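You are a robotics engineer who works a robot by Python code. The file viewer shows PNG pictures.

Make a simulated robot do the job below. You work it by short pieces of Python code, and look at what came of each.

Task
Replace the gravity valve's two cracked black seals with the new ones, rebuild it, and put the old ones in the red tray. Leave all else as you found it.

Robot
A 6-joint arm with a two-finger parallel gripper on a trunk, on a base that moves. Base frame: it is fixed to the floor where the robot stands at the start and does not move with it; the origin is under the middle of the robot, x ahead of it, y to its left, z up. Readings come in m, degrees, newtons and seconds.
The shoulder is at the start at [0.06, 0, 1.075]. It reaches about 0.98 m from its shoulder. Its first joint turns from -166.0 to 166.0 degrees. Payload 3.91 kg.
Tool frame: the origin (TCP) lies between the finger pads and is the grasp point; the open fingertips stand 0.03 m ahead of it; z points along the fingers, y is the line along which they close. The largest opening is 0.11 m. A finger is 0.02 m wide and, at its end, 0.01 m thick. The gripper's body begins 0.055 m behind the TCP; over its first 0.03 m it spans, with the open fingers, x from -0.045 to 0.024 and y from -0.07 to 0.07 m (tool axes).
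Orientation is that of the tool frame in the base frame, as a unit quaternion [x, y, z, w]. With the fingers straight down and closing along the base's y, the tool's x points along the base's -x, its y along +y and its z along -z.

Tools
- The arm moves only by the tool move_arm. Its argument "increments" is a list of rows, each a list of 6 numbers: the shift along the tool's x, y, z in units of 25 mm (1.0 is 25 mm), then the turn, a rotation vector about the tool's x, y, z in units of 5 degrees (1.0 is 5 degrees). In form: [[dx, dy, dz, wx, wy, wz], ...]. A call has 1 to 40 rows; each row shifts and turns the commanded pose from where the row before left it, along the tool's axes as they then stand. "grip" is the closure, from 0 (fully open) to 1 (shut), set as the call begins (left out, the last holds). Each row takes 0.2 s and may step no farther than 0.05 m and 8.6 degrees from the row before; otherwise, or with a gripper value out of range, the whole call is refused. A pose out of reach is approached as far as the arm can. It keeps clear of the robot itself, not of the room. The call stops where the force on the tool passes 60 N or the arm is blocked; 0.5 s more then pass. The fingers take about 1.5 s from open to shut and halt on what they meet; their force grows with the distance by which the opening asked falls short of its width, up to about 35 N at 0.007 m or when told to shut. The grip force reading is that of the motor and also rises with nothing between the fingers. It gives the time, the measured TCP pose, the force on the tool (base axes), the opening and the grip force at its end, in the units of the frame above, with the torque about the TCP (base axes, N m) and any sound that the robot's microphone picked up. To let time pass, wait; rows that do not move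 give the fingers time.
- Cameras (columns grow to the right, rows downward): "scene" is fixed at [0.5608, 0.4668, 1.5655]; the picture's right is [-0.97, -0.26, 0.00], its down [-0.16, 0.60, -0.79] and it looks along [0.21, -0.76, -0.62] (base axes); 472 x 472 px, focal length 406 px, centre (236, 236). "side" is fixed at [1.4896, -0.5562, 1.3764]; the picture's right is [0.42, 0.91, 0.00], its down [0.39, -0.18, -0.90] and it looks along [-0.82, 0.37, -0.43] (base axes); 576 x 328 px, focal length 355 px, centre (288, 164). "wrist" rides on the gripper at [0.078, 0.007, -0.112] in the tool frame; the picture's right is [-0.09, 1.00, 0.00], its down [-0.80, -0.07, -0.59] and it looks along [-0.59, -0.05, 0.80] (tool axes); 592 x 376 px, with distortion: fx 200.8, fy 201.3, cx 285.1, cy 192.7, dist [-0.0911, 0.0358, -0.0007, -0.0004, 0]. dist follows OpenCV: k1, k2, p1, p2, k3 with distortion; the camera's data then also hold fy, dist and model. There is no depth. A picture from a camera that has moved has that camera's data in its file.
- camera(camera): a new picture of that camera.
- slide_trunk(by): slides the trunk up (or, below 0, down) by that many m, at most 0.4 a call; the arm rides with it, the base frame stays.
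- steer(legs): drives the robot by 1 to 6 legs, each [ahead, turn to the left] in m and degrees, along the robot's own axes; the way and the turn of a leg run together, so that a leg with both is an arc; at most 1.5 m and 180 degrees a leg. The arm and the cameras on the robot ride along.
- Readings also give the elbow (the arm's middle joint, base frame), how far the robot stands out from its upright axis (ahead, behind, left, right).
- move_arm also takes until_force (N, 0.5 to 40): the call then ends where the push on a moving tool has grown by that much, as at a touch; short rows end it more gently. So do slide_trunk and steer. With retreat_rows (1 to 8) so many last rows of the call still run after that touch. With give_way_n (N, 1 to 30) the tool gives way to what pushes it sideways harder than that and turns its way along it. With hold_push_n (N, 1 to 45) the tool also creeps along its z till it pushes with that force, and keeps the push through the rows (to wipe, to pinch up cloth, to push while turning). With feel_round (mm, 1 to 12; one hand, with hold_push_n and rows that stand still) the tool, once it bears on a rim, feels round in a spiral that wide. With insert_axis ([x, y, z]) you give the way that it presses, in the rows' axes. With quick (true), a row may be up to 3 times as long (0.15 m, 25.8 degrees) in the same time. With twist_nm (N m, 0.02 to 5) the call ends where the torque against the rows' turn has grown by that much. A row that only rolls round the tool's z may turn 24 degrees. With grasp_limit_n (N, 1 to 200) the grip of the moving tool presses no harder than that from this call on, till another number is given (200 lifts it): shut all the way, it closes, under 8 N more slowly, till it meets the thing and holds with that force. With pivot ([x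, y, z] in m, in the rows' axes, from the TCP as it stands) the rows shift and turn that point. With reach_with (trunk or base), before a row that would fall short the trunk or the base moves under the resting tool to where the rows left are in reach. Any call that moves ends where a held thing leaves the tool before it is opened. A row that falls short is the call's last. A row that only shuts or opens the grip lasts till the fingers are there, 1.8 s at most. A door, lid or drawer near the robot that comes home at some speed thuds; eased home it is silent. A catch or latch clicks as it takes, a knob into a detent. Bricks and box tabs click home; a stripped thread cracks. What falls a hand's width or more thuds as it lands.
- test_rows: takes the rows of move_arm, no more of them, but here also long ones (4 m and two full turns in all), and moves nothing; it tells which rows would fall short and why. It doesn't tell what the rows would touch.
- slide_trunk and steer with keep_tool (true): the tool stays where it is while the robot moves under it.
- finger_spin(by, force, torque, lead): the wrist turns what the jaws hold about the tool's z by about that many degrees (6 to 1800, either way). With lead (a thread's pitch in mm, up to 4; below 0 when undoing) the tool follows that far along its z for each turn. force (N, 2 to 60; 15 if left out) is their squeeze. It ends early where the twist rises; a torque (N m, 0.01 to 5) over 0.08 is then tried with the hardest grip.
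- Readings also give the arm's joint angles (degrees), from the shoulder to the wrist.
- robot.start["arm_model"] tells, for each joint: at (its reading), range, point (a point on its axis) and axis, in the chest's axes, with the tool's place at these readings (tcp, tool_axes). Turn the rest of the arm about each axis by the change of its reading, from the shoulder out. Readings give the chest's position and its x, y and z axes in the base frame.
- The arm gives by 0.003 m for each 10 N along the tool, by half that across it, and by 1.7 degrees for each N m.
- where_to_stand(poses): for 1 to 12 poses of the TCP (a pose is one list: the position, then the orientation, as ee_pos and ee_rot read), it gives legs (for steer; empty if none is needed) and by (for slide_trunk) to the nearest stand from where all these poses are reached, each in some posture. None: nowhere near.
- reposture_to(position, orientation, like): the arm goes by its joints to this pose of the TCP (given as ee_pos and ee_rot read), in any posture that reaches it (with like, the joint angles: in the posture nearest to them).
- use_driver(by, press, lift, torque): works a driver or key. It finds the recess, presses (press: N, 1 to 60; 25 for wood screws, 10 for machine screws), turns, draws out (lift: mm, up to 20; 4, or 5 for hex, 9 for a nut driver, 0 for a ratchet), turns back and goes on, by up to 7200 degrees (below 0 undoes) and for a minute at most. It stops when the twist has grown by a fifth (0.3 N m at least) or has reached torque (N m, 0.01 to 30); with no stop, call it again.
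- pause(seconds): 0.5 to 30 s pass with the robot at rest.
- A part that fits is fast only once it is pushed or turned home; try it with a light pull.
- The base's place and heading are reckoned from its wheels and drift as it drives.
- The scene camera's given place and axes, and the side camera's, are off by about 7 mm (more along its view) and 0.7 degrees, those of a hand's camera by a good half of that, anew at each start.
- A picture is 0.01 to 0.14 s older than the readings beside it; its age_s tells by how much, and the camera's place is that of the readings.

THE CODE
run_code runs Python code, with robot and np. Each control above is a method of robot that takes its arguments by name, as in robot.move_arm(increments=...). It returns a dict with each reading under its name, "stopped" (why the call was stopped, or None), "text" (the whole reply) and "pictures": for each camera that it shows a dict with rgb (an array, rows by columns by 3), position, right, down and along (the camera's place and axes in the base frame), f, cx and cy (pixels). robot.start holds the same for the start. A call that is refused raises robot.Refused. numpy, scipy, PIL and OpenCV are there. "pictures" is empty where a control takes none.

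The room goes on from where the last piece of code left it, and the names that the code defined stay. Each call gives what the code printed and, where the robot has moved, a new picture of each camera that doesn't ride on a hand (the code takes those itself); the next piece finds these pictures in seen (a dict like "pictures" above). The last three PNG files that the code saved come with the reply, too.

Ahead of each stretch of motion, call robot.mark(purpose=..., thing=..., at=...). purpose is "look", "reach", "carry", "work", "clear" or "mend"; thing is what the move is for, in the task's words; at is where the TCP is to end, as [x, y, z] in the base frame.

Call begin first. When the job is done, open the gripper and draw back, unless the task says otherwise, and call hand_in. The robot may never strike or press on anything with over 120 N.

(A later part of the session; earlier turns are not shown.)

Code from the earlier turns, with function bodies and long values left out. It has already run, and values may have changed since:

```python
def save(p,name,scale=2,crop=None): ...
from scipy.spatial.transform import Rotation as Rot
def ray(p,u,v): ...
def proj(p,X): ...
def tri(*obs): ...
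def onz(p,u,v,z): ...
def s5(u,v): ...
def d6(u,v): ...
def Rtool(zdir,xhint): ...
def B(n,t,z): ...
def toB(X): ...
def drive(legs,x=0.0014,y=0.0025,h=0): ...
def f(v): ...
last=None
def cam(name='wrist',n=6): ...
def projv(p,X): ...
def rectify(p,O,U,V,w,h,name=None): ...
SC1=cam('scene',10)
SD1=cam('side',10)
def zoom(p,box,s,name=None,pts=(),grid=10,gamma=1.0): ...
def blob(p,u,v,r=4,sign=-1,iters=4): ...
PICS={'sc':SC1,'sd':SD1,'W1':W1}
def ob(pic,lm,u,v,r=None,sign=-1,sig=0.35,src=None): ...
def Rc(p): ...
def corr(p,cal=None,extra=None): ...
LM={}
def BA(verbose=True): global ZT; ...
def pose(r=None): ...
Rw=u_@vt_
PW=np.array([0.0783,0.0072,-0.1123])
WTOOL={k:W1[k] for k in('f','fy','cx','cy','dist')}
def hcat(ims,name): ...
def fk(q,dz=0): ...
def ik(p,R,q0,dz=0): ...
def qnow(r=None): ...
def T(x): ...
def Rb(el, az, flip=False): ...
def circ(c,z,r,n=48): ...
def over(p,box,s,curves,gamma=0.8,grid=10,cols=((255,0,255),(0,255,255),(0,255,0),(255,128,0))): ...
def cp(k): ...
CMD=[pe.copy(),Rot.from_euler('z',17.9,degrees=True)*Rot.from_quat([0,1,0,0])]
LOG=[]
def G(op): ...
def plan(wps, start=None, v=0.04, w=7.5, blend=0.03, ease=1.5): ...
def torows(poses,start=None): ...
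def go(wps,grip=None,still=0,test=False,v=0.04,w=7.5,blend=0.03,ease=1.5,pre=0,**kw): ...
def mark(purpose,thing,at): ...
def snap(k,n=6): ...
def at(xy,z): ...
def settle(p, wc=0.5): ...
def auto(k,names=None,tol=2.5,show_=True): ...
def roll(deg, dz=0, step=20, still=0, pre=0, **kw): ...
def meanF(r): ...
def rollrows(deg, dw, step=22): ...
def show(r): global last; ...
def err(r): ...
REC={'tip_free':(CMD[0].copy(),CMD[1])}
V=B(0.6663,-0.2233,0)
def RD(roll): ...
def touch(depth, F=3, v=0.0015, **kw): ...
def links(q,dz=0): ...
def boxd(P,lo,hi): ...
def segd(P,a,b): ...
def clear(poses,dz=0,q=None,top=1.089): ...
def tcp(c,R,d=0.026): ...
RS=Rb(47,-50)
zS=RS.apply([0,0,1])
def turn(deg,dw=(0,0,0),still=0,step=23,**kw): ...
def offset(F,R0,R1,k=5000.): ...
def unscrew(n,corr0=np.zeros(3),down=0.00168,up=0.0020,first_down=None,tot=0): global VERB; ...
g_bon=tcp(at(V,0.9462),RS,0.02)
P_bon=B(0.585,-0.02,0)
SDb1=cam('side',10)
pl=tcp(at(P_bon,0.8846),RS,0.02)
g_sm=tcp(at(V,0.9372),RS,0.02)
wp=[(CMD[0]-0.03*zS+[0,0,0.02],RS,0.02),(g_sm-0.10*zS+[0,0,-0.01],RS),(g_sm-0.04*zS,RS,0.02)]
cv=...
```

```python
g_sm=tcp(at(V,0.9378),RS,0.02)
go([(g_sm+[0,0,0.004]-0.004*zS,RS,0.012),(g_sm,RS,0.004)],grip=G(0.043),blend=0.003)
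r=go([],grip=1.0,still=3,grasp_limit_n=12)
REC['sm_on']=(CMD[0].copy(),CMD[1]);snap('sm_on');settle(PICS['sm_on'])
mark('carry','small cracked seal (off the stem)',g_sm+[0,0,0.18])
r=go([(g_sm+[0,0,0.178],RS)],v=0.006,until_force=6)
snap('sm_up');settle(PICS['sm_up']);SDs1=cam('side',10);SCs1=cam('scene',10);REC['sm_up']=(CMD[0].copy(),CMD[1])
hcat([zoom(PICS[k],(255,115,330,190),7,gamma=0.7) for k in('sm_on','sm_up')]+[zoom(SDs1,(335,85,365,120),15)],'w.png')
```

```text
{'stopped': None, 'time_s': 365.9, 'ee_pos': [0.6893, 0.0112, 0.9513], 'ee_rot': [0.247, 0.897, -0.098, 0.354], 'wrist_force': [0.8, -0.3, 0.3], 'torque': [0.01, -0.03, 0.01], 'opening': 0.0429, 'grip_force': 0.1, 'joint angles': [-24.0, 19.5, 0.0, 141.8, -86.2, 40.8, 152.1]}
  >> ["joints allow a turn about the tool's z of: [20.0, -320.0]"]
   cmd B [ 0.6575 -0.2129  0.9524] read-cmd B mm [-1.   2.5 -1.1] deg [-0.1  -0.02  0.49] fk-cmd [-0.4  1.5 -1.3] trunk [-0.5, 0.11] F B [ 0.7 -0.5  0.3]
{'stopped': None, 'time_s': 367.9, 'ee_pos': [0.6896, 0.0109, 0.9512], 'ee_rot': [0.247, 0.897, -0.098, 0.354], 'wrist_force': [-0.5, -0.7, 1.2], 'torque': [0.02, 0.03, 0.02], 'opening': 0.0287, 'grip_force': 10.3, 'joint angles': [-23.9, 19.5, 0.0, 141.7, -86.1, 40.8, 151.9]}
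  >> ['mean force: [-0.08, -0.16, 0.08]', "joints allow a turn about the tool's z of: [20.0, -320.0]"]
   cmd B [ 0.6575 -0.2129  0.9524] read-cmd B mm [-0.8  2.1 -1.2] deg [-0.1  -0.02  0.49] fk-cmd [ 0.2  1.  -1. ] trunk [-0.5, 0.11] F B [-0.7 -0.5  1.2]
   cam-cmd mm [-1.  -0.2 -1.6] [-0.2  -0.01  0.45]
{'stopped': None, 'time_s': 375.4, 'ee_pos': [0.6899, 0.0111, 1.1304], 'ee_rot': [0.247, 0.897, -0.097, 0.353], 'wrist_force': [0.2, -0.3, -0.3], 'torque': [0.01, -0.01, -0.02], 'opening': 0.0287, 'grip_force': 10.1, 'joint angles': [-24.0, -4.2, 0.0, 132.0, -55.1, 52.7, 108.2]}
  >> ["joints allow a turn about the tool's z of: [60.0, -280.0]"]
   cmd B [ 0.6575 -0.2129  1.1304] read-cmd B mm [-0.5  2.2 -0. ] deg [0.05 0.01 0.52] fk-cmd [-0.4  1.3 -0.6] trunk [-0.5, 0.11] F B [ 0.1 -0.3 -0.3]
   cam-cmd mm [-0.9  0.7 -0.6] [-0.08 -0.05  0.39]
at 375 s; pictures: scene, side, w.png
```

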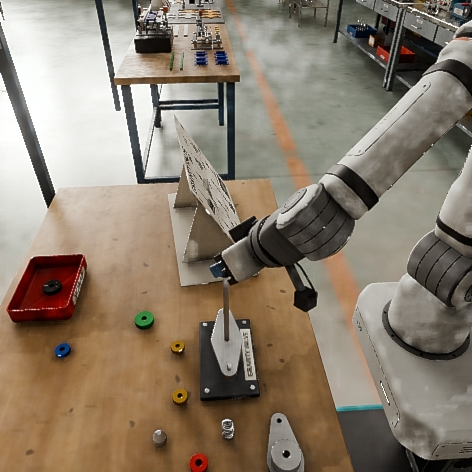

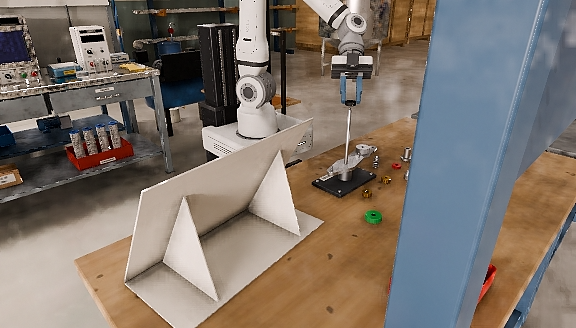

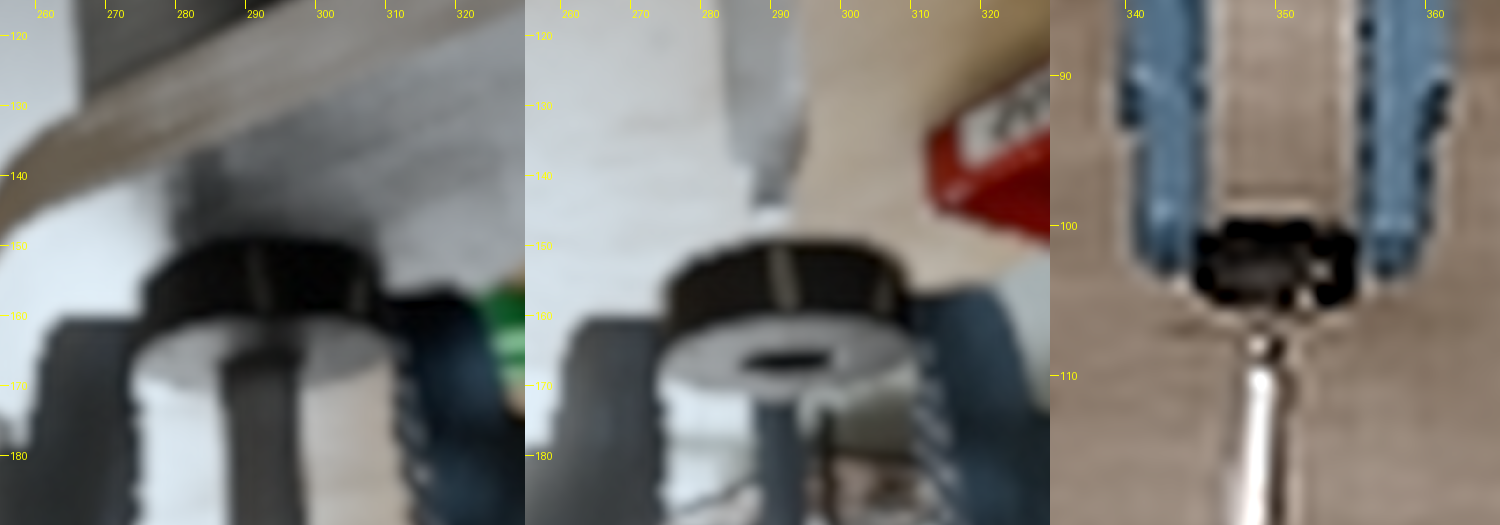

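```python
sc=corr(SC1);sd=corr(SD1)
print('big',toB(onz(sc,51,284.7,0.874)),[toB(onz(sc,u,v,0.896)) for u,v in[(20,309.5),(55,308),(73,290),(55,255)]])
RT2=Rb(60,-12)
drop2=tcp(B(1.062,-0.397,0.890),RT2,0.02)
wp=[(B(0.76,-0.24,1.135),Rb(52,-45)),(drop2+B(-0.02,0.005,0.07),RT2),(drop2+[0,0,0.004],RT2,0.018)]
clear(plan(wp,blend=0.06));go(wp,blend=0.06,test=True)
BL=LM['blue'].copy();print(toB(BL))
for az in(-30,-40,-50):
    RB_=Rb(47,az);clear([(tcp(at(BL,z),RB_,0.02),RB_) for z in(0.95,0.9,0.875)],q=np.array([0,40,70,-30,30,50.]))
```

```text
big [ 1.0664 -0.4451  0.874 ] [array([ 1.0993, -0.3515,  0.896 ]), array([ 1.0261, -0.3501,  0.896 ]), array([ 1.0003, -0.4014,  0.896 ]), array([ 1.073 , -0.5268,  0.896 ])]
  n 17 stem mm {'upper': 112, 'fore': 119, 'wrist': 106, 'body': 64, 'box': 98, 'cam': 36} sign 76 fore ikerr 0 qmin [-22.  -3.  63. -54.  25.   1.] qmax [ 11.  59. 130.  -0.  51. 105.] dq [ 4.  6.  7.  8.  5. 13.]
17 every row is in reach
[ 0.9985 -0.2646  0.867 ]
  n 3 stem mm {'upper': 142, 'fore': 61, 'wrist': 153, 'body': 198, 'box': 246, 'cam': 147} sign 188 fore ikerr 0 qmin [ -5.  43.  90. -85.  23.  93.] qmax [ -5.  51.  90. -69.  24. 111.] dq [ 0.  5.  0. 11.  1. 12.]
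  n 3 stem mm {'upper': 138, 'fore': 73, 'wrist': 174, 'body': 195, 'box': 251, 'cam': 169} sign 207 fore ikerr 0 qmin [ -7.  45.  86. -74.  31.  97.] qmax [ -7.  52.  86. -64.  33. 109.] dq [0. 5. 0. 7. 2. 8.]
  n 3 stem mm {'upper': 121, 'fore': 80, 'wrist': 198, 'body': 199, 'box': 258, 'cam': 198} sign 217 fore ikerr 0 qmin [ -8.  48.  80. -66.  39. 100.] qmax [ -8.  55.  81. -59.  42. 109.] dq [0. 4. 1. 4. 2. 6.]
at 375 s; pictures: scene, side
```

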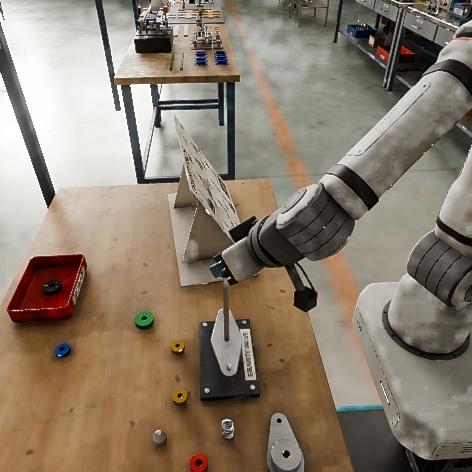

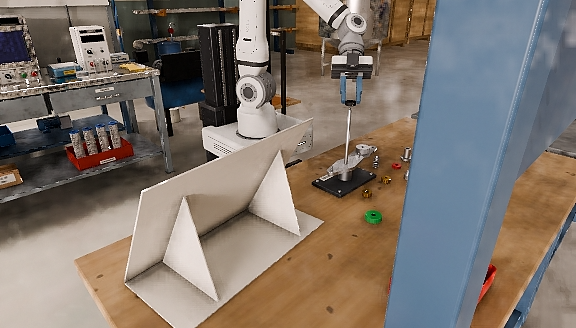

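```python
drop2=tcp(B(1.062,-0.394,0.884),RT2,0.02)
wp=[(B(0.76,-0.235,1.145),Rb(52,-45)),(drop2+B(-0.015,0.003,0.07),RT2),(drop2+[0,0,0.004],RT2,0.018)]
mark('carry','small cracked seal (into the red tray)',drop2-[0,0,0.005])
go(wp,blend=0.06)
snap('W20');zoom(PICS['W20'],(150,60,450,230),4.5,'w.png',grid=20,gamma=0.6)
r=touch(0.015,F=2,v=0.0025)
```

```text
{'stopped': None, 'time_s': 379.2, 'ee_pos': [1.1218, -0.0294, 0.9047], 'ee_rot': [-0.059, 0.964, 0.015, 0.259], 'wrist_force': [0.0, -0.4, 0.1], 'torque': [0.04, -0.02, 0.01], 'opening': 0.0287, 'grip_force': 10.7, 'joint angles': [10.4, 59.2, 0.0, 63.0, -0.8, 27.7, 1.3]}
  >> ["joints allow a turn about the tool's z of: [170.0, -170.0]"]
   cmd B [ 1.0522 -0.3919  0.9053] read-cmd B mm [ 0.9  4.4 -0.6] deg [-0.11 -0.05  0.28] fk-cmd [ 0.6  3.8 -0.4] trunk [-0.5, 0.11] F B [-0.1 -0.4  0.1]
{'stopped': "stopped in row 4: the force on the tool changed by as much as was asked; the commanded pose now lies on the row's line, as far along as the tool got", 'time_s': 380.5, 'ee_pos': [1.1221, -0.0292, 0.8992], 'ee_rot': [-0.059, 0.964, 0.015, 0.259], 'wrist_force': [0.0, -0.5, 0.4], 'torque': [0.02, -0.01, 0.01], 'opening': 0.0288, 'grip_force': 10.1, 'joint angles': [10.4, 59.6, 0.0, 62.9, -0.9, 27.4, 1.4]}
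  >> ["joints allow a turn about the tool's z of: [170.0, -170.0]", "stopped in row 4: the force on the tool changed by as much as was asked; the commanded pose now lies on the row's line, as far along as the tool got"]
   cmd B [ 1.0522 -0.3919  0.8903] read-cmd B mm [1.3 4.5 8.9] deg [-0.11 -0.05  0.28] fk-cmd [ 0.9  3.6 10.2] trunk [-0.5, 0.11] F B [-0.2 -0.5  0.4]
   !! STOPPED: CMD reset to reading
   touch at z 0.8999
at 381 s; pictures: scene, side, w.png
```

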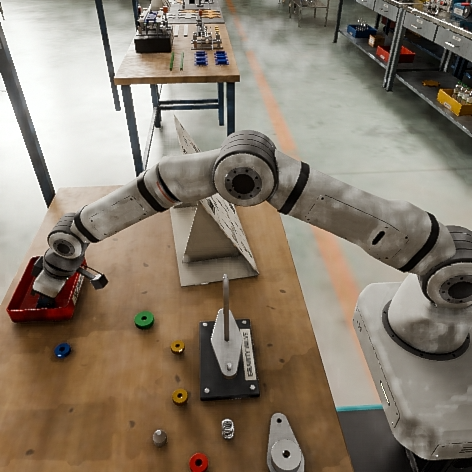

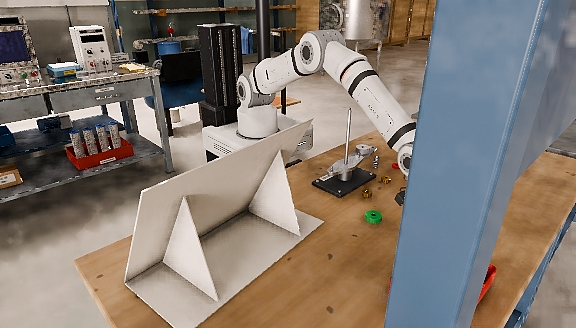

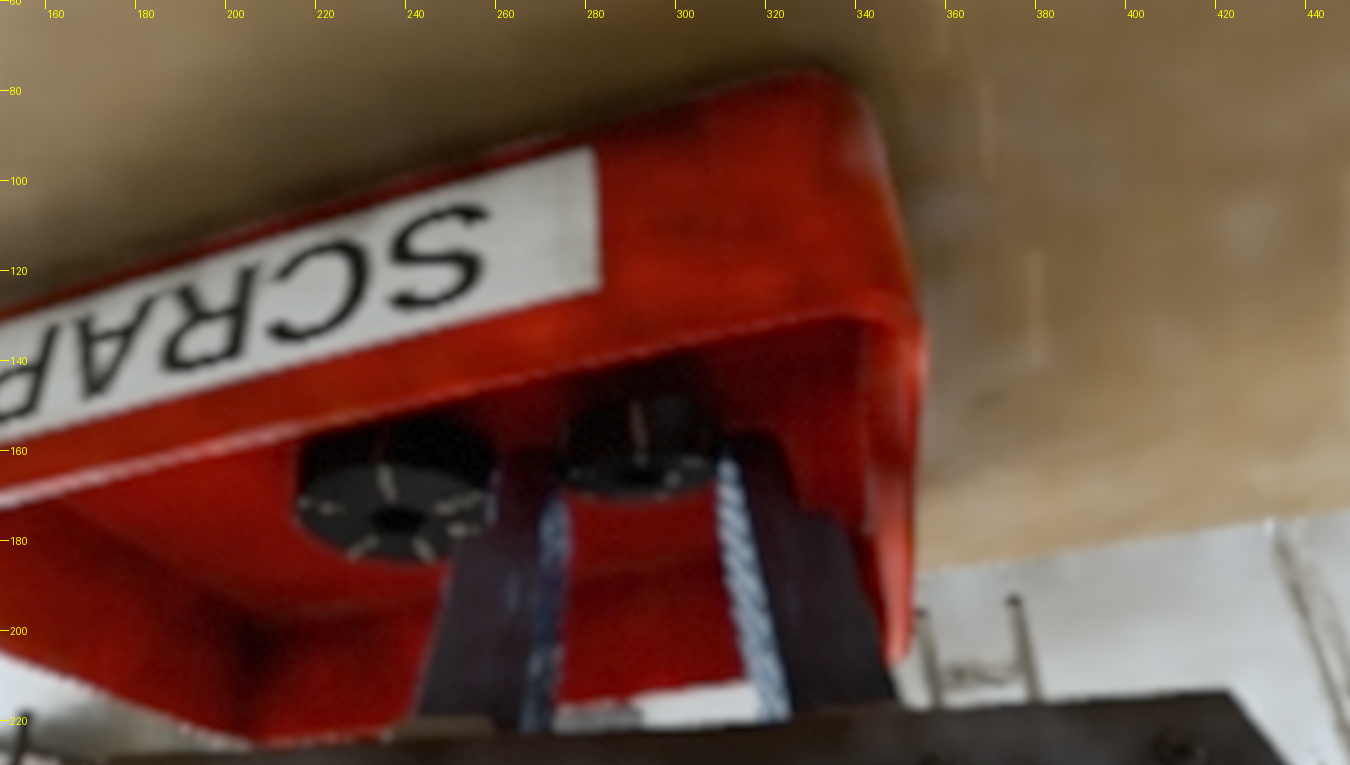

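```python
mark('clear','small cracked seal',CMD[0]+[0,0,0.07])
go([],grip=G(0.0345),still=1)
for i,(p,e,a) in enumerate(LOG):
    if i%4==0 or i>len(LOG)-22: print(i,np.round(toB(p),3),np.round(toB(e),1),np.round(toB(a),2))
print(last['robot x, y, heading'],last['chest position'],last['chest axes'])
```

```text
{'stopped': None, 'time_s': 381.3, 'ee_pos': [1.1216, -0.0293, 0.8994], 'ee_rot': [-0.059, 0.964, 0.015, 0.259], 'wrist_force': [0.3, 0.0, -0.3], 'torque': [-0.01, 0.0, 0.03], 'opening': 0.0348, 'grip_force': 0.0, 'joint angles': [10.4, 59.5, 0.0, 63.0, -0.9, 27.3, 1.4]}
  >> ['mean force: [-0.25, -0.08, 0.21]', "joints allow a turn about the tool's z of: [170.0, -170.0]"]
   cmd B [ 1.0522 -0.3919  0.8999] read-cmd B mm [ 0.8  4.6 -0.5] deg [-0.11 -0.05  0.28] fk-cmd [0.9 3.6 1.5] trunk [-0.5, 0.11] F B [ 0.3 -0.1 -0.3]
0 [ 0.665 -0.224  1.155] [-0.3 -0.2  0.1] [0.02 0.11 0.19]
4 [ 0.666 -0.223  1.116] [1.2 0.5 1.7] [ 0.03 -0.25  0.27]
8 [ 0.667 -0.223  1.117] [0.3 0.6 1.3] [-0.07  0.15  0.04]
12 [ 0.667 -0.223  1.119] [-2.4  0.5  0.2] [ 0.11 -0.04  0.15]
16 [ 0.667 -0.223  1.12 ] [-1.1  0.1 -0.2] [0.15 0.07 0.38]
20 [ 0.667 -0.223  1.128] [-1.3  0.4 -6. ] [-0.07  0.15  0.04]
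24 [ 0.667 -0.223  1.123] [-0.3 -1.1 -1.3] [-0.25 -0.03  0.27]
28 [ 0.667 -0.223  1.124] [-1.4 -0.3  1.3] [0.04 0.11 0.04]
32 [ 0.79  -0.07   0.894] [-1.   1.7 -0.5] [-0.    0.    0.33]
36 [ 0.666 -0.223  1.14 ] [0.5 1.3 0.2] [-0.11  0.02  0.3 ]
40 [ 0.666 -0.223  1.125] [-0.2 -1.3  0.5] [-0.11  0.02  0.3 ]
44 [ 1.051 -0.434  0.913] [0.5 0.8 0.9] [-0.29 -0.01  0.48]
48 [ 0.666 -0.223  1.054] [0.7 0.3 0.9] [-0.09  0.13  0.53]
52 [ 0.725 -0.025  0.883] [-2.   0.4  7.8] [-0.09  0.13  0.53]
56 [ 0.666 -0.223  1.039] [ 1.1 -0.1  0.6] [-0.21  0.15  0.06]
60 [0.715 0.055 0.915] [-0.2  0.5  0.6] [-0.21  0.15  0.06]
64 [ 0.658 -0.213  0.983] [ 0.5  0.7 -0.5] [-0.09  0.11  0.33]
68 [ 0.666 -0.06   0.895] [-0.2  1.2  0.1] [-0.09  0.11  0.33]
72 [ 0.667 -0.158  0.965] [-1.2 -0.9 -1.7] [-0.16 -0.04  0.57]
76 [ 0.667 -0.158  0.966] [-0.5 -0.3 -2.4] [-0.1   0.06  0.32]
80 [ 0.667 -0.158  0.966] [-0.8  0.4 -2.9] [-0.    0.    0.68]
84 [ 0.666 -0.158  0.967] [ 0.4  1.1 -2.3] [-0.2   0.11  0.45]
88 [ 0.666 -0.158  0.967] [-1.5  0.9 -2.5] [-0.06 -0.1   0.45]
92 [ 0.666 -0.158  0.967] [ 0.1 -0.2 -2.8] [-0.1   0.06  0.32]
96 [ 0.666 -0.158  0.968] [-0.2  1.  -1.5] [-0.06 -0.1   0.57]
100 [ 0.666 -0.159  0.968] [-1.1  1.  -1.6] [-0.26  0.01  0.21]
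104 [ 0.666 -0.159  0.968] [-1.3  1.6 -1.6] [-0.14  0.21  0.68]
108 [ 0.666 -0.159  0.969] [ 0.5  1.3 -2.2] [-0.11 -0.2   0.57]
112 [ 0.666 -0.159  0.969] [ 0.8  1.3 -2.6] [-0.26  0.01  0.21]
116 [ 0.666 -0.159  0.969] [-0.9  1.2 -1.1] [-0.06 -0.1   0.32]
120 [ 0.666 -0.159  0.969] [-1.8 -0.  -1.3] [-0.26  0.01  0.32]
124 [ 0.666 -0.159  0.97 ] [-1.3  1.  -1.7] [0.11 0.2  0.57]
128 [ 0.666 -0.159  0.97 ] [-0.2  1.3  0.7] [-0.16 -0.04  0.45]
132 [ 0.757 -0.14   0.899] [-1.1  1.8 -0.8] [-0.34  0.13  0.44]
136 [ 0.666 -0.289  0.964] [ 0.2  0.2 -0.6] [0.16 0.04 0.32]
140 [ 0.666 -0.289  0.964] [ 1.5  1.4 -2. ] [ 0.2  -0.11  0.32]
144 [ 0.666 -0.289  0.965] [-0.1  0.7 -1.7] [-0.16 -0.04  0.68]
148 [ 0.666 -0.289  0.965] [0.9 0.7 0.3] [0.16 0.04 0.21]
152 [ 0.666 -0.289  0.965] [ 0.9  1.1 -1.7] [-0.06 -0.1   0.32]
156 [ 0.666 -0.289  0.965] [-0.2  1.2 -2.1] [0.01 0.26 0.43]
160 [ 0.666 -0.289  0.966] [ 0.3  1.2 -1.4] [-0.16 -0.04  0.32]
164 [ 0.666 -0.289  0.966] [ 0.5 -0.1 -0.1] [-0.16 -0.04  0.45]
168 [ 0.666 -0.289  0.966] [ 0.3  1.4 -0.5] [0.06 0.1  0.32]
172 [ 0.666 -0.289  0.966] [-0.6 -0.3 -0.4] [ 0.26 -0.01  0.32]
176 [ 0.666 -0.289  0.966] [ 0.5  1.5 -1.6] [-0.    0.    0.21]
180 [ 0.666 -0.289  0.967] [0.1 1.1 0.7] [-0.16 -0.04  0.43]
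184 [ 0.666 -0.289  0.967] [0.2 1.  0.6] [ 0.1  -0.06  0.57]
188 [ 0.666 -0.289  0.967] [ 0.6  0.1 -0.5] [-0.    0.    0.57]
192 [ 0.666 -0.289  0.968] [0.6 0.4 1.6] [-0.    0.    0.43]
193 [ 0.666 -0.289  0.988] [0.1 1.2 0.9] [-0.    0.    0.43]
194 [ 0.765 -0.25   0.902] [-0.1  0.5  1.1] [-0.17  0.16  0.17]
195 [ 0.765 -0.25   0.888] [1.1 1.3 7. ] [-0.16 -0.    0.17]
196 [ 0.765 -0.25   0.895] [1.2 1.3 0.1] [-0.17  0.16  0.17]
197 [ 0.638 -0.189  0.994] [-0.1  0.3 -0.5] [-0.13  0.13  0.44]
198 [ 0.658 -0.213  0.961] [-0.3 -0.5 -1.2] [-0.13  0.13  0.44]
199 [ 0.658 -0.213  0.961] [-0.3 -0.5 -0.7] [-0.13  0.13  0.44]
200 [ 0.658 -0.213  0.996] [ 0.6  2.2 -0.5] [0.04 0.19 0.49]
201 [ 0.658 -0.213  1.145] [-0.8  1.3 -0.1] [0.04 0.19 0.49]
202 [ 0.576 -0.01   0.906] [-1.   0.6 -2.1] [0.04 0.19 0.49]
203 [ 0.576 -0.01   0.892] [-2.1  0.3  7.6] [-0.08  0.28  0.56]
204 [ 0.576 -0.01   0.899] [-2.6  0.4  0.2] [-0.22  0.07  0.55]
205 [ 0.576 -0.01   0.899] [-2.2  0.2  0.2] [-0.08  0.28  0.56]
206 [ 0.64  -0.192  0.981] [ 0.1  0.6 -1.6] [0.01 0.34 0.44]
207 [ 0.658 -0.213  0.952] [-1.   2.5 -1.1] [-0.1  -0.02  0.49]
208 [ 0.658 -0.213  0.952] [-0.8  2.1 -1.2] [-0.1  -0.02  0.49]
209 [ 0.658 -0.213  1.13 ] [-0.5  2.2 -0. ] [0.05 0.01 0.52]
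210 [ 1.052 -0.392  0.905] [ 0.9  4.4 -0.6] [-0.11 -0.05  0.28]
211 [ 1.052 -0.392  0.89 ] [1.3 4.5 8.9] [-0.11 -0.05  0.28]
212 [ 1.052 -0.392  0.9  ] [ 0.8  4.6 -0.5] [-0.11 -0.05  0.28]
[0.272, -0.153, 17.9] [0.2731, -0.153, 1.0747] [[0.9508, 0.3098, -0.0003], [-0.3098, 0.9508, 0.0], [0.0003, 0.0001, 1.0]]
at 381 s; pictures: scene, side
```

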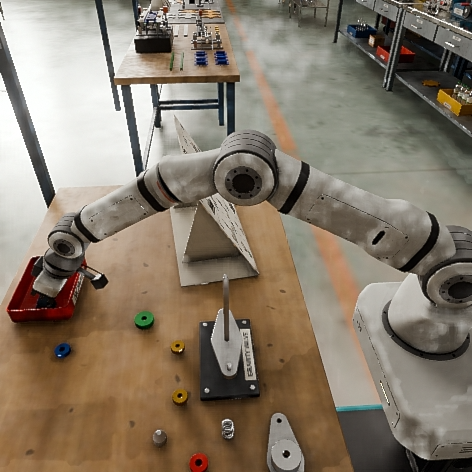

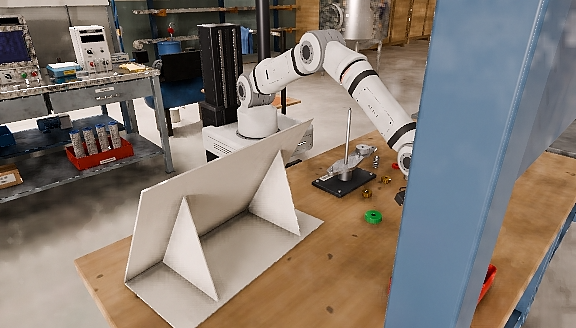

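```python
def tocmd(X):
    X=np.array(X,float);c=at(V,X[2]);return c+Rot.from_euler('z',-0.38,degrees=True).apply(X-c-B(-0.0003,0.0010,0))
g_bl=tcp(at(tocmd(BL),0.8594+0.0012+0.0141+0.0005),RS,0.02)
mark('reach','new blue seal',g_bl)
RA=Rb(60,-38)
wp=[(CMD[0]+B(-0.012,0.003,0.06),RT2,0.025),(g_bl+B(-0.005,0.006,0.085),RA,0.03)]
clear(plan(wp,blend=0.03))
go(wp,blend=0.03,grip=G(0.0345))
snap('W21');settle(PICS['W21'],0.0);auto('W21');SC2=cam('scene',8)
cv=[circ(BL,z,r) for z,r in [(0.8674,0.0145),(0.8594,0.0145),(0.8674,0.0058)]]
u,v=proj(corr(PICS['W21']),BL);print(u,v)
hcat([over(corr(PICS['W21']),(u-35,v-30,u+35,v+30),10,cv),zoom(SC2,(0,240,100,370),5,gamma=0.7)],'w.png')
```

```text
n 9 stem mm {'upper': 112, 'fore': 122, 'wrist': 201, 'body': 208, 'box': 267, 'cam': 168} sign 76 fore ikerr 0 qmin [ -5.  45.  63. -34.  28.   1.] qmax [11. 59. 79. -1. 37. 66.] dq [ 3.  3.  4.  8.  3. 14.]
{'stopped': None, 'time_s': 383.5, 'ee_pos': [1.0114, 0.0807, 0.9759], 'ee_rot': [0.157, 0.952, -0.043, 0.259], 'wrist_force': [-0.2, 0.3, 0.6], 'torque': [-0.02, 0.02, 0.0], 'opening': 0.0348, 'grip_force': 0.1, 'joint angles': [-5.0, 44.8, 0.0, 79.8, -34.2, 37.0, 66.2]}
  >> ["joints allow a turn about the tool's z of: [100.0, -230.0]"]
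   cmd B [ 0.9848 -0.2514  0.9748] read-cmd B mm [-0.9  3.5  1.1] deg [-0.3  -0.33  0.56] fk-cmd [-1.   2.6  1.4] trunk [-0.5, 0.11] F B [-0.1  0.3  0.6]
   cam-cmd mm [-0.1  0.6  2.1] [-0.47 -0.18  0.37]
W21 [('k9', np.float64(1.4), np.float64(0.5), 32)]
284.98296901153003 101.00582057061057
at 384 s; pictures: scene, side, w.png
```

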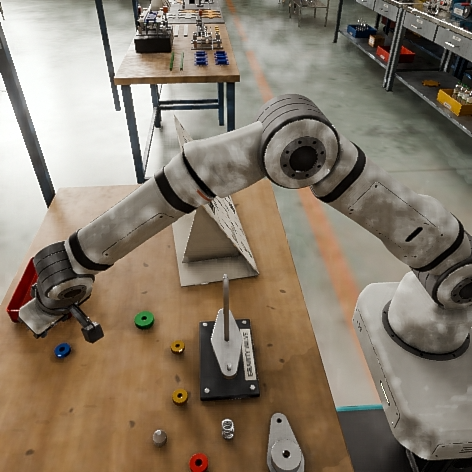

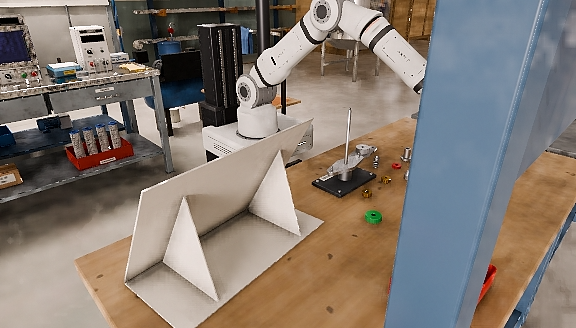

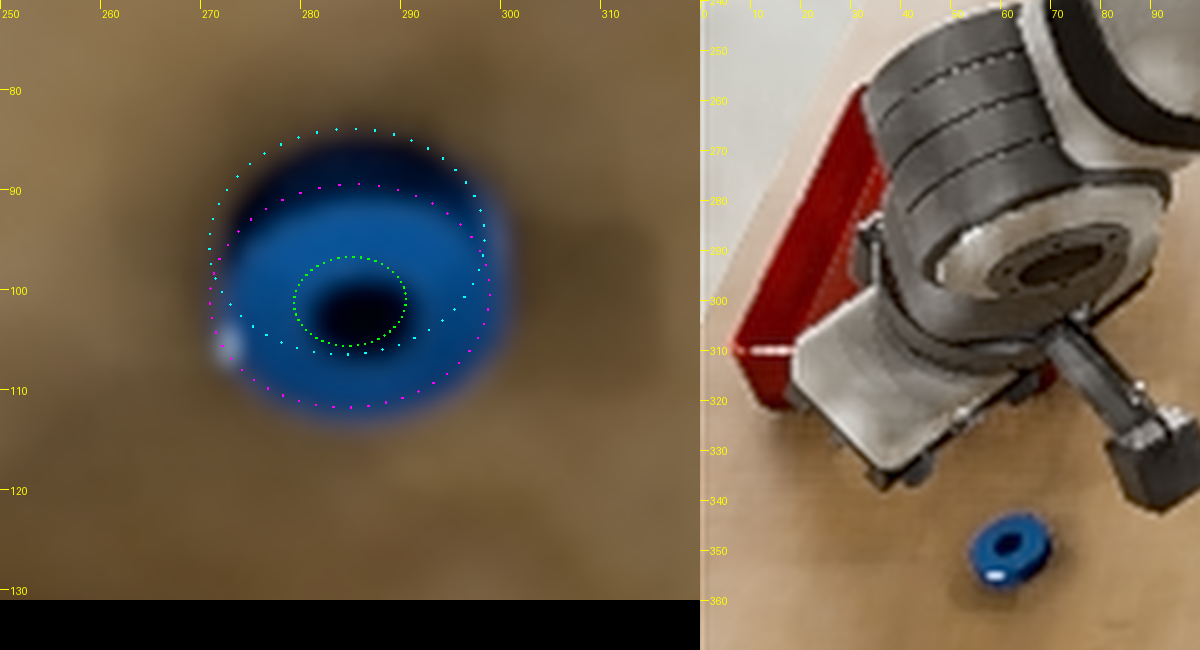

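```python
def camcmd(p):
    pos,R=p['cmd'];M=R.as_matrix()@Rw;q=dict(p);q.update(position=pos+R.apply(PW),right=M[:,0],down=M[:,1],along=M[:,2]);return corr(q)
hb=blob(PICS['W21'],286.3,103,6.5,-1);print(hb)
Xt=onz(corr(PICS['W21']),286.3,103.1,0.8677);Xc=onz(camcmd(PICS['W21']),286.3,103.1,0.8666);print(toB(Xt),toB(tocmd(Xt)),toB(Xc))
BLc=(Xc+tocmd(Xt))/2
g_bl=tcp(at(BLc,0.8594+0.0012+0.0141),RS,0.02)
go([(g_bl-0.028*zS+[0,0,0.004],RS,0.025)],grip=G(0.043))
snap('W22');settle(PICS['W22'],0.0)
cv=[circ(BLc,z,r) for z,r in [(0.8670,0.0145),(0.8587,0.0145),(0.8670,0.0058)]]
over(camcmd(PICS['W22']),(255,115,330,185),12,cv).save('w.png')
```

```text
(286.37601660880006, 102.97927448881212, 52.55555555555555)
[ 1.0011 -0.2651  0.8677] [ 1.0011 -0.2683  0.8677] [ 1.0005 -0.2662  0.8666]
{'stopped': None, 'time_s': 384.8, 'ee_pos': [1.0041, 0.0891, 0.9136], 'ee_rot': [0.248, 0.896, -0.097, 0.355], 'wrist_force': [0.0, 0.2, 0.4], 'torque': [0.02, -0.01, -0.01], 'opening': 0.043, 'grip_force': 0.1, 'joint angles': [-9.9, 51.4, 0.0, 82.8, -64.6, 40.3, 108.7]}
  >> ["joints allow a turn about the tool's z of: [60.0, -280.0]"]
   cmd B [ 0.9797 -0.2422  0.9138] read-cmd B mm [-0.1  4.6 -0.2] deg [-0.06 -0.22  0.41] fk-cmd [-0.3  2.9  0.6] trunk [-0.5, 0.11] F B [0.1 0.2 0.4]
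   cam-cmd mm [-0.2  2.   0.5] [-0.07 -0.19  0.21]
at 385 s; pictures: scene, side, w.png
```

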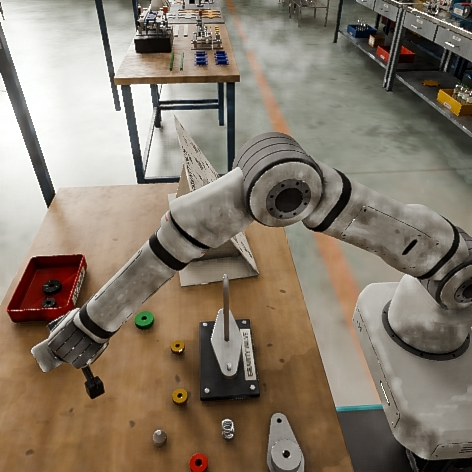

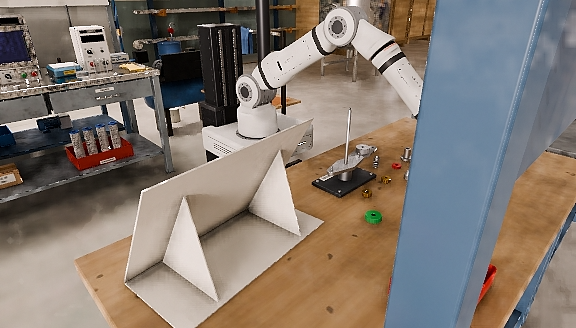

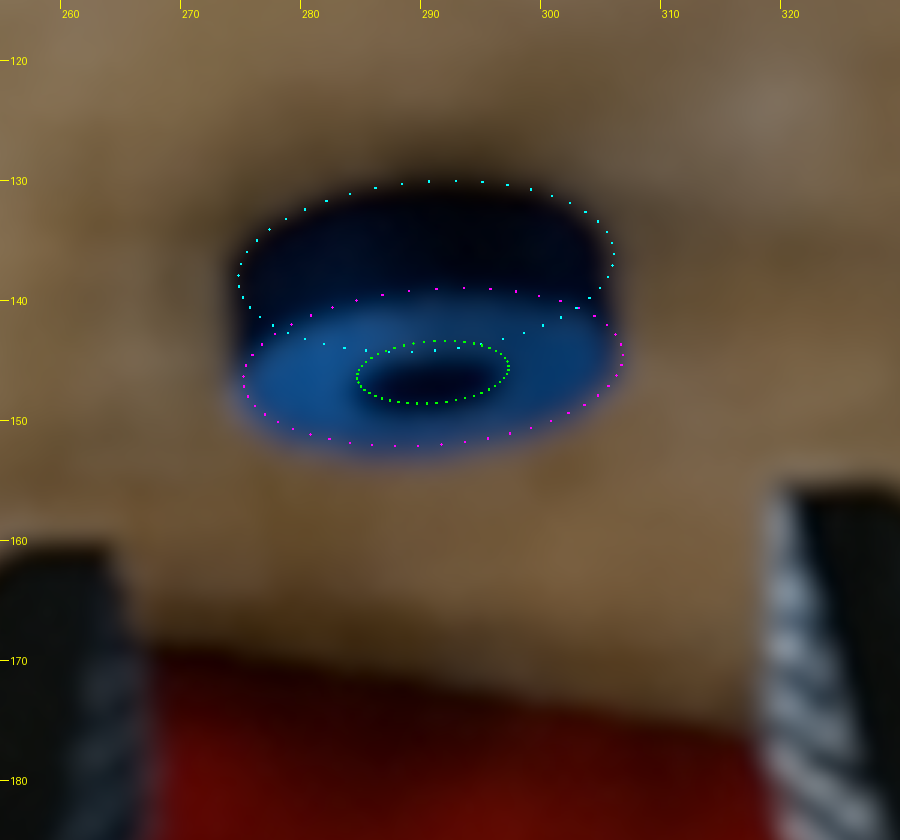

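```python
hb=blob(PICS['W22'],290.6,147.4,5,-1);print(hb)
Xc,e=tri((camcmd(PICS['W21']),286.35,103.0),(camcmd(PICS['W22']),290.6,147.4));print('cmd',toB(Xc),e)
Xt,e=tri((corr(PICS['W21']),286.35,103.0),(corr(PICS['W22']),290.6,147.4));print('true',toB(Xt),toB(tocmd(Xt)),e)
Xt3,e=tri((corr(PICS['W21']),286.35,103.0),(corr(PICS['W22']),290.6,147.4),(sc,61.5,348.6));print('true3',toB(Xt3),toB(tocmd(Xt3)),e)
for z in(0.8674,0.868,0.8685): print(z,toB(tocmd(onz(corr(PICS['W22']),290.6,147.4,z))),toB(tocmd(onz(sc,61.5,348.6,z))),toB(tocmd(onz(corr(PICS['W21']),286.35,103.0,z))))
print('old seal in hand',blob(PICS['sm_up'],292,166.3,5,-1))
Wt=corr(WTOOL)
for dz in(-0.0073,): 
    X=RS.inv().apply(np.array([0,0,dz]))+[0,0,0.02];print(proj(Wt,X))
```

```text
(291.194462481494, 147.0552972650061, 41.55555555555556)
cmd [ 0.9977 -0.264   0.8702] [0.0002, 0.0002]
true [ 1.0007 -0.2646  0.8683] [ 1.0007 -0.2678  0.8683] [0.0001, 0.0001]
true3 [ 0.9986 -0.2631  0.8697] [ 0.9986 -0.2663  0.8697] [0.0009, 0.0009, 0.0012]
0.8674 [ 1.0022 -0.2694  0.8674] [ 0.9984 -0.2682  0.8674] [ 1.0012 -0.2683  0.8674]
0.868 [ 1.0013 -0.2683  0.868 ] [ 0.9981 -0.2677  0.868 ] [ 1.0008 -0.268   0.868 ]
0.8685 [ 1.0005 -0.2674  0.8685] [ 0.9979 -0.2673  0.8685] [ 1.0004 -0.2677  0.8685]
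old seal in hand (292.86853372504635, 166.64403400197463, 78.38888888888889)
[292.1639 165.4848]
at 385 s; pictures: none, as the robot has not moved
```

```python
BLc=B(1.0003,-0.2675,0)
g_bl=tcp(at(BLc,0.8747),RS,0.02)
go([(g_bl+[0,0,0.004]-0.003*zS,RS,0.012),(g_bl,RS,0.004)],blend=0.003)
snap('bl_pre')
r=go([],grip=1.0,still=3,grasp_limit_n=12)
snap('bl_on')
hcat([zoom(PICS[k],(262,135,322,185),8,gamma=0.6) for k in('sm_up','bl_pre','bl_on')],'w.png')
for k in('sm_up','bl_pre','bl_on'): print(k,blob(PICS[k],292.5,166.3,5,-1))
```

```text
{'stopped': None, 'time_s': 386.3, 'ee_pos': [1.0211, 0.0768, 0.8896], 'ee_rot': [0.249, 0.896, -0.097, 0.354], 'wrist_force': [0.9, 0.0, -0.2], 'torque': [-0.02, 0.01, 0.03], 'opening': 0.043, 'grip_force': 0.0, 'joint angles': [-8.3, 54.8, 0.0, 80.1, -65.8, 39.0, 108.7]}
  >> ["joints allow a turn about the tool's z of: [60.0, -280.0]"]
   cmd B [ 0.9915 -0.2571  0.8893] read-cmd B mm [0.3 2.4 0.3] deg [ 0.03 -0.16  0.29] fk-cmd [-0.2  1.7  1. ] trunk [-0.5, 0.11] F B [ 0.9 -0.3 -0.2]
{'stopped': None, 'time_s': 388.3, 'ee_pos': [1.0212, 0.077, 0.8893], 'ee_rot': [0.249, 0.896, -0.097, 0.354], 'wrist_force': [0.1, -0.7, 0.7], 'torque': [0.03, -0.02, -0.03], 'opening': 0.0292, 'grip_force': 9.6, 'joint angles': [-8.4, 54.9, 0.0, 80.0, -65.8, 39.0, 108.7]}
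  >> ['mean force: [-0.19, -0.09, 0.42]', "joints allow a turn about the tool's z of: [60.0, -280.0]"]
   cmd B [ 0.9915 -0.2571  0.8893] read-cmd B mm [ 0.4  2.6 -0. ] deg [ 0.03 -0.16  0.29] fk-cmd [0.2 3.  0.5] trunk [-0.5, 0.11] F B [-0.1 -0.7  0.7]
sm_up (292.86853372504635, 166.64403400197463, 78.38888888888889)
bl_pre (292.4668264792591, 164.8573747059349, 23.72222222222222)
bl_on (292.6198153304998, 165.1877473252235, 18.055555555555557)
at 388 s; pictures: scene, side, w.png
```

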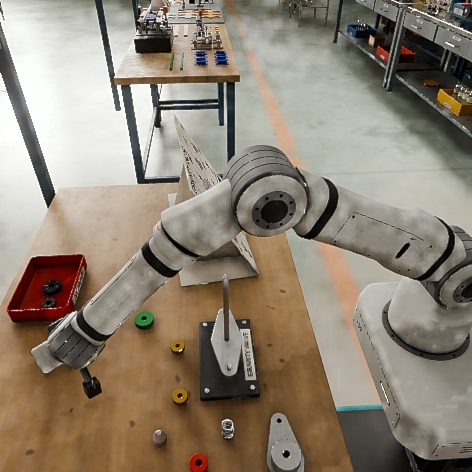

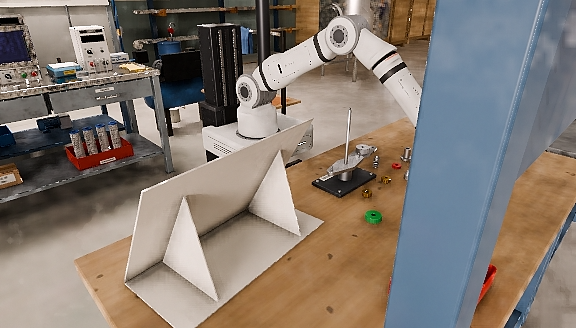

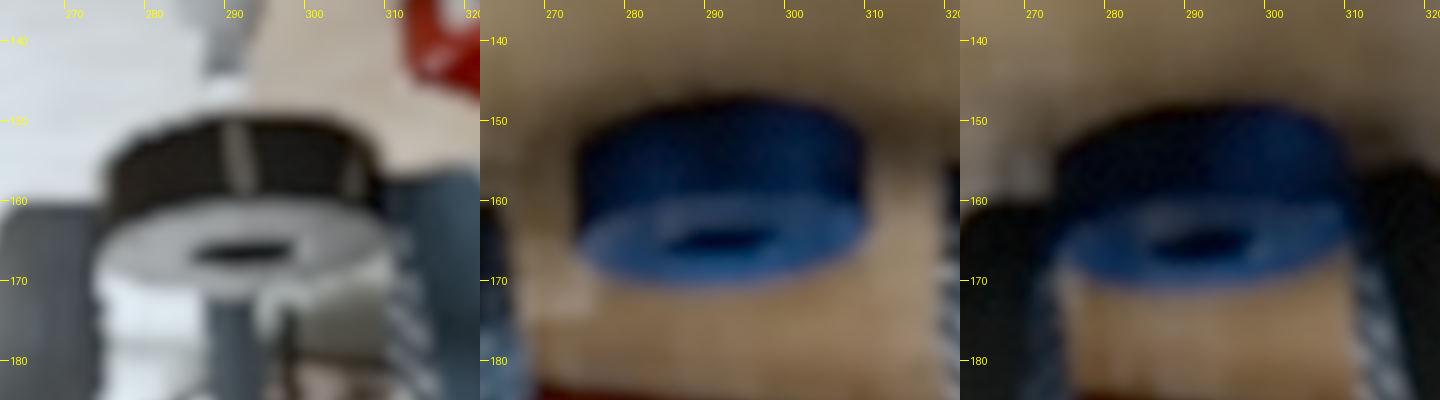

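```python
top=REC['sm_up'][0]+[0,0,0.002]
mark('carry','new blue seal (onto the stem)',REC['sm_on'][0])
wp=[(g_bl+[0,0,0.05],RS,0.02),(B(0.80,-0.225,1.15),RS),(top+[0,0,0.022],RS),(top,RS,0.012)]
clear(plan(wp,blend=0.04))
go(wp,blend=0.04)
snap('bl_up');settle(PICS['bl_up']);SD2=cam('side',10);SC2=cam('scene',10)
hcat([zoom(PICS[k],(262,120,322,185),7,gamma=0.6) for k in('sm_up','bl_up')]+[zoom(P,(338,90,362,118),14) for P in(SDs1,SD2)],'w.png')
hcat([zoom(P,(205,250,245,295),14,gamma=0.6) for P in(SCs1,SC2)],'s.png')
```

```text
n 17 stem mm {'upper': 127, 'fore': 85, 'wrist': 129, 'body': 80, 'box': 104, 'cam': 96} sign 183 body ikerr 0 qmin [-24.  -5.  80. -65.  39.  98.] qmax [ -8.  54. 132. -53.  54. 108.] dq [2. 5. 5. 2. 2. 2.]
{'stopped': None, 'time_s': 392.1, 'ee_pos': [0.6902, 0.0096, 1.1324], 'ee_rot': [0.249, 0.896, -0.097, 0.354], 'wrist_force': [1.2, -0.3, -0.2], 'torque': [0.03, 0.02, -0.01], 'opening': 0.0292, 'grip_force': 10.7, 'joint angles': [-23.9, -4.5, 0.0, 131.8, -54.8, 53.0, 107.8]}
  >> ["joints allow a turn about the tool's z of: [60.0, -280.0]"]
   cmd B [ 0.6575 -0.2129  1.1324] read-cmd B mm [-0.7  0.7 -0. ] deg [ 0.03 -0.16  0.29] fk-cmd [-0.7  0.5  0.2] trunk [-0.5, 0.11] F B [ 1.  -0.7 -0.2]
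   cam-cmd mm [-1.4  0.7  0.6] [-0.05  0.03  0.17]
at 392 s; pictures: scene, side, w.png, s.png
```

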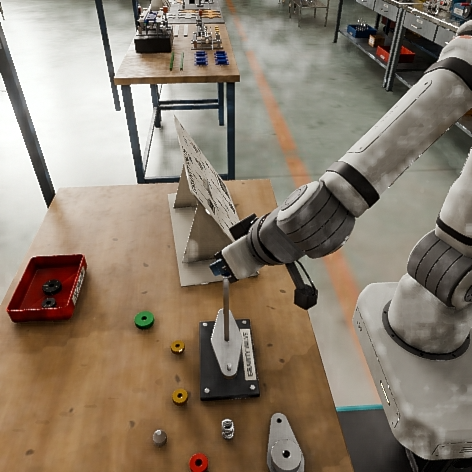

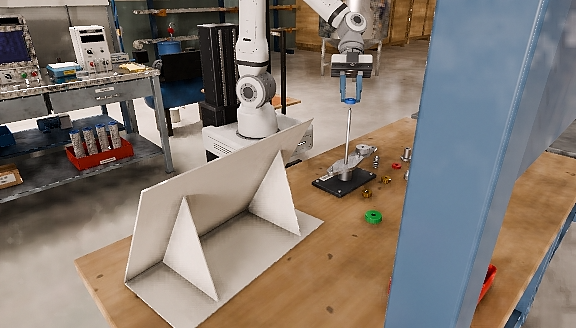

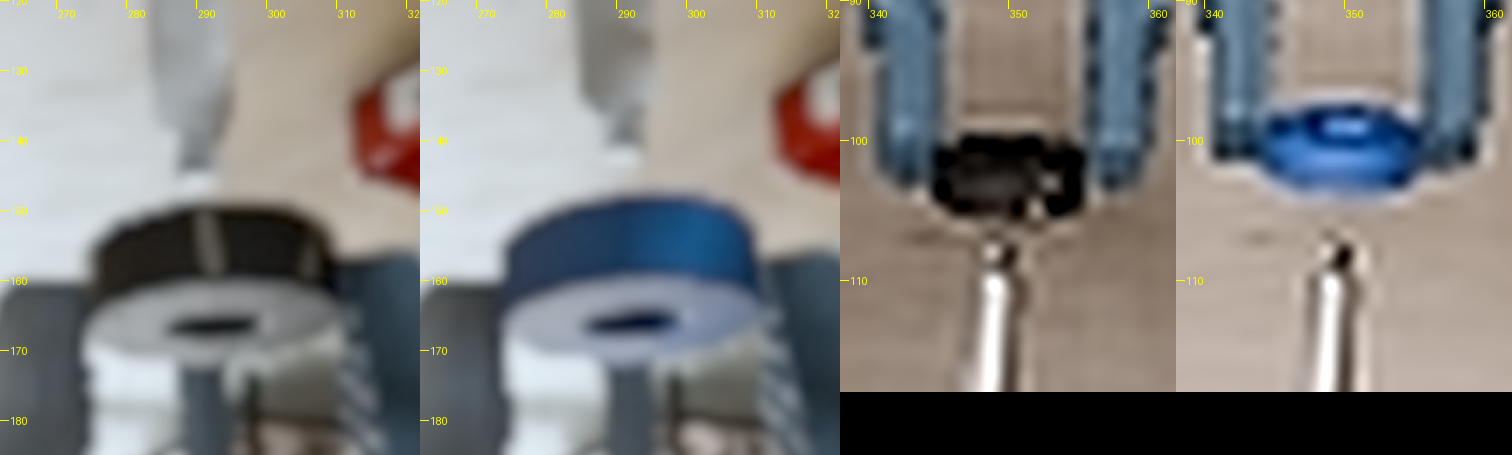

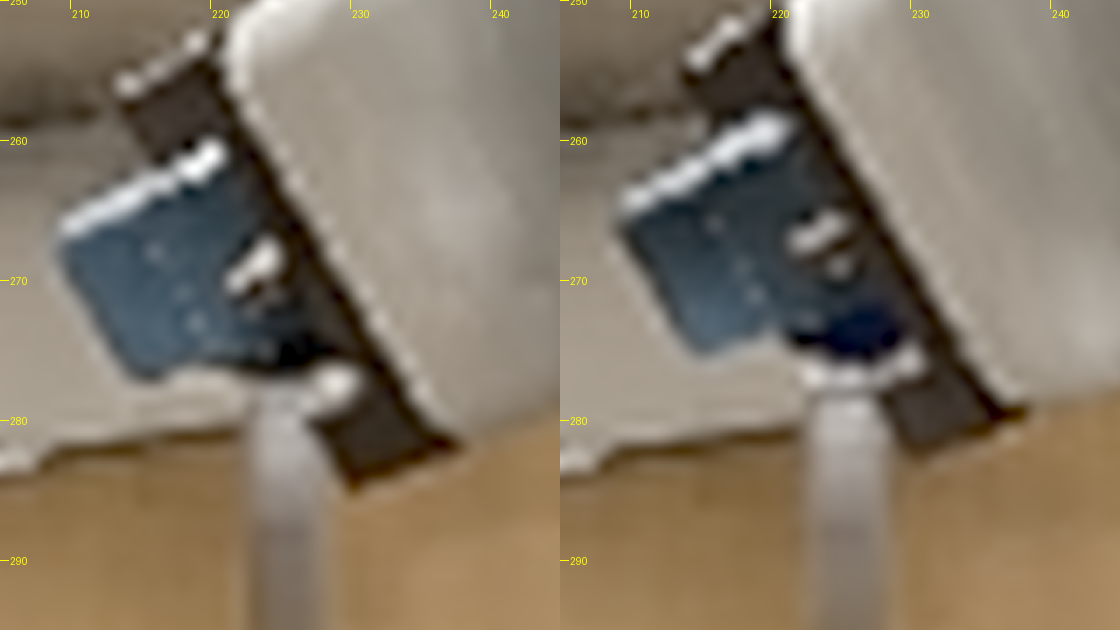

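```python
r=touch(0.030,F=3,v=0.002,still=3)
snap('bl_in');print(toB(meanF(r)))
hcat([zoom(PICS[k],(262,120,322,200),7,gamma=0.6) for k in('sm_on','bl_up','bl_in')],'w.png')
```

```text
{'stopped': "stopped in row 9: the force on the tool changed by as much as was asked; the commanded pose now lies on the row's line, as far along as the tool got", 'time_s': 394.4, 'ee_pos': [0.6897, 0.0104, 1.1209], 'ee_rot': [0.248, 0.897, -0.097, 0.353], 'wrist_force': [1.0, 0.6, 1.5], 'torque': [-0.02, -0.02, 0.04], 'opening': 0.0292, 'grip_force': 10.0, 'joint angles': [-24.0, -3.3, 0.0, 132.8, -56.2, 51.7, 110.1]}
  >> ["joints allow a turn about the tool's z of: [60.0, -280.0]", "stopped in row 9: the force on the tool changed by as much as was asked; the commanded pose now lies on the row's line, as far along as the tool got"]
   cmd B [ 0.6575 -0.2129  1.1024] read-cmd B mm [-0.9  1.6 18.5] deg [ 0.08 -0.01  0.41] fk-cmd [ 0.   1.6 17.9] trunk [-0.5, 0.11] F B [1.1 0.2 1.5]
   !! STOPPED: CMD reset to reading
   touch at z 1.1206
[1.1396 0.2477 1.5   ]
at 394 s; pictures: scene, side, w.png
```

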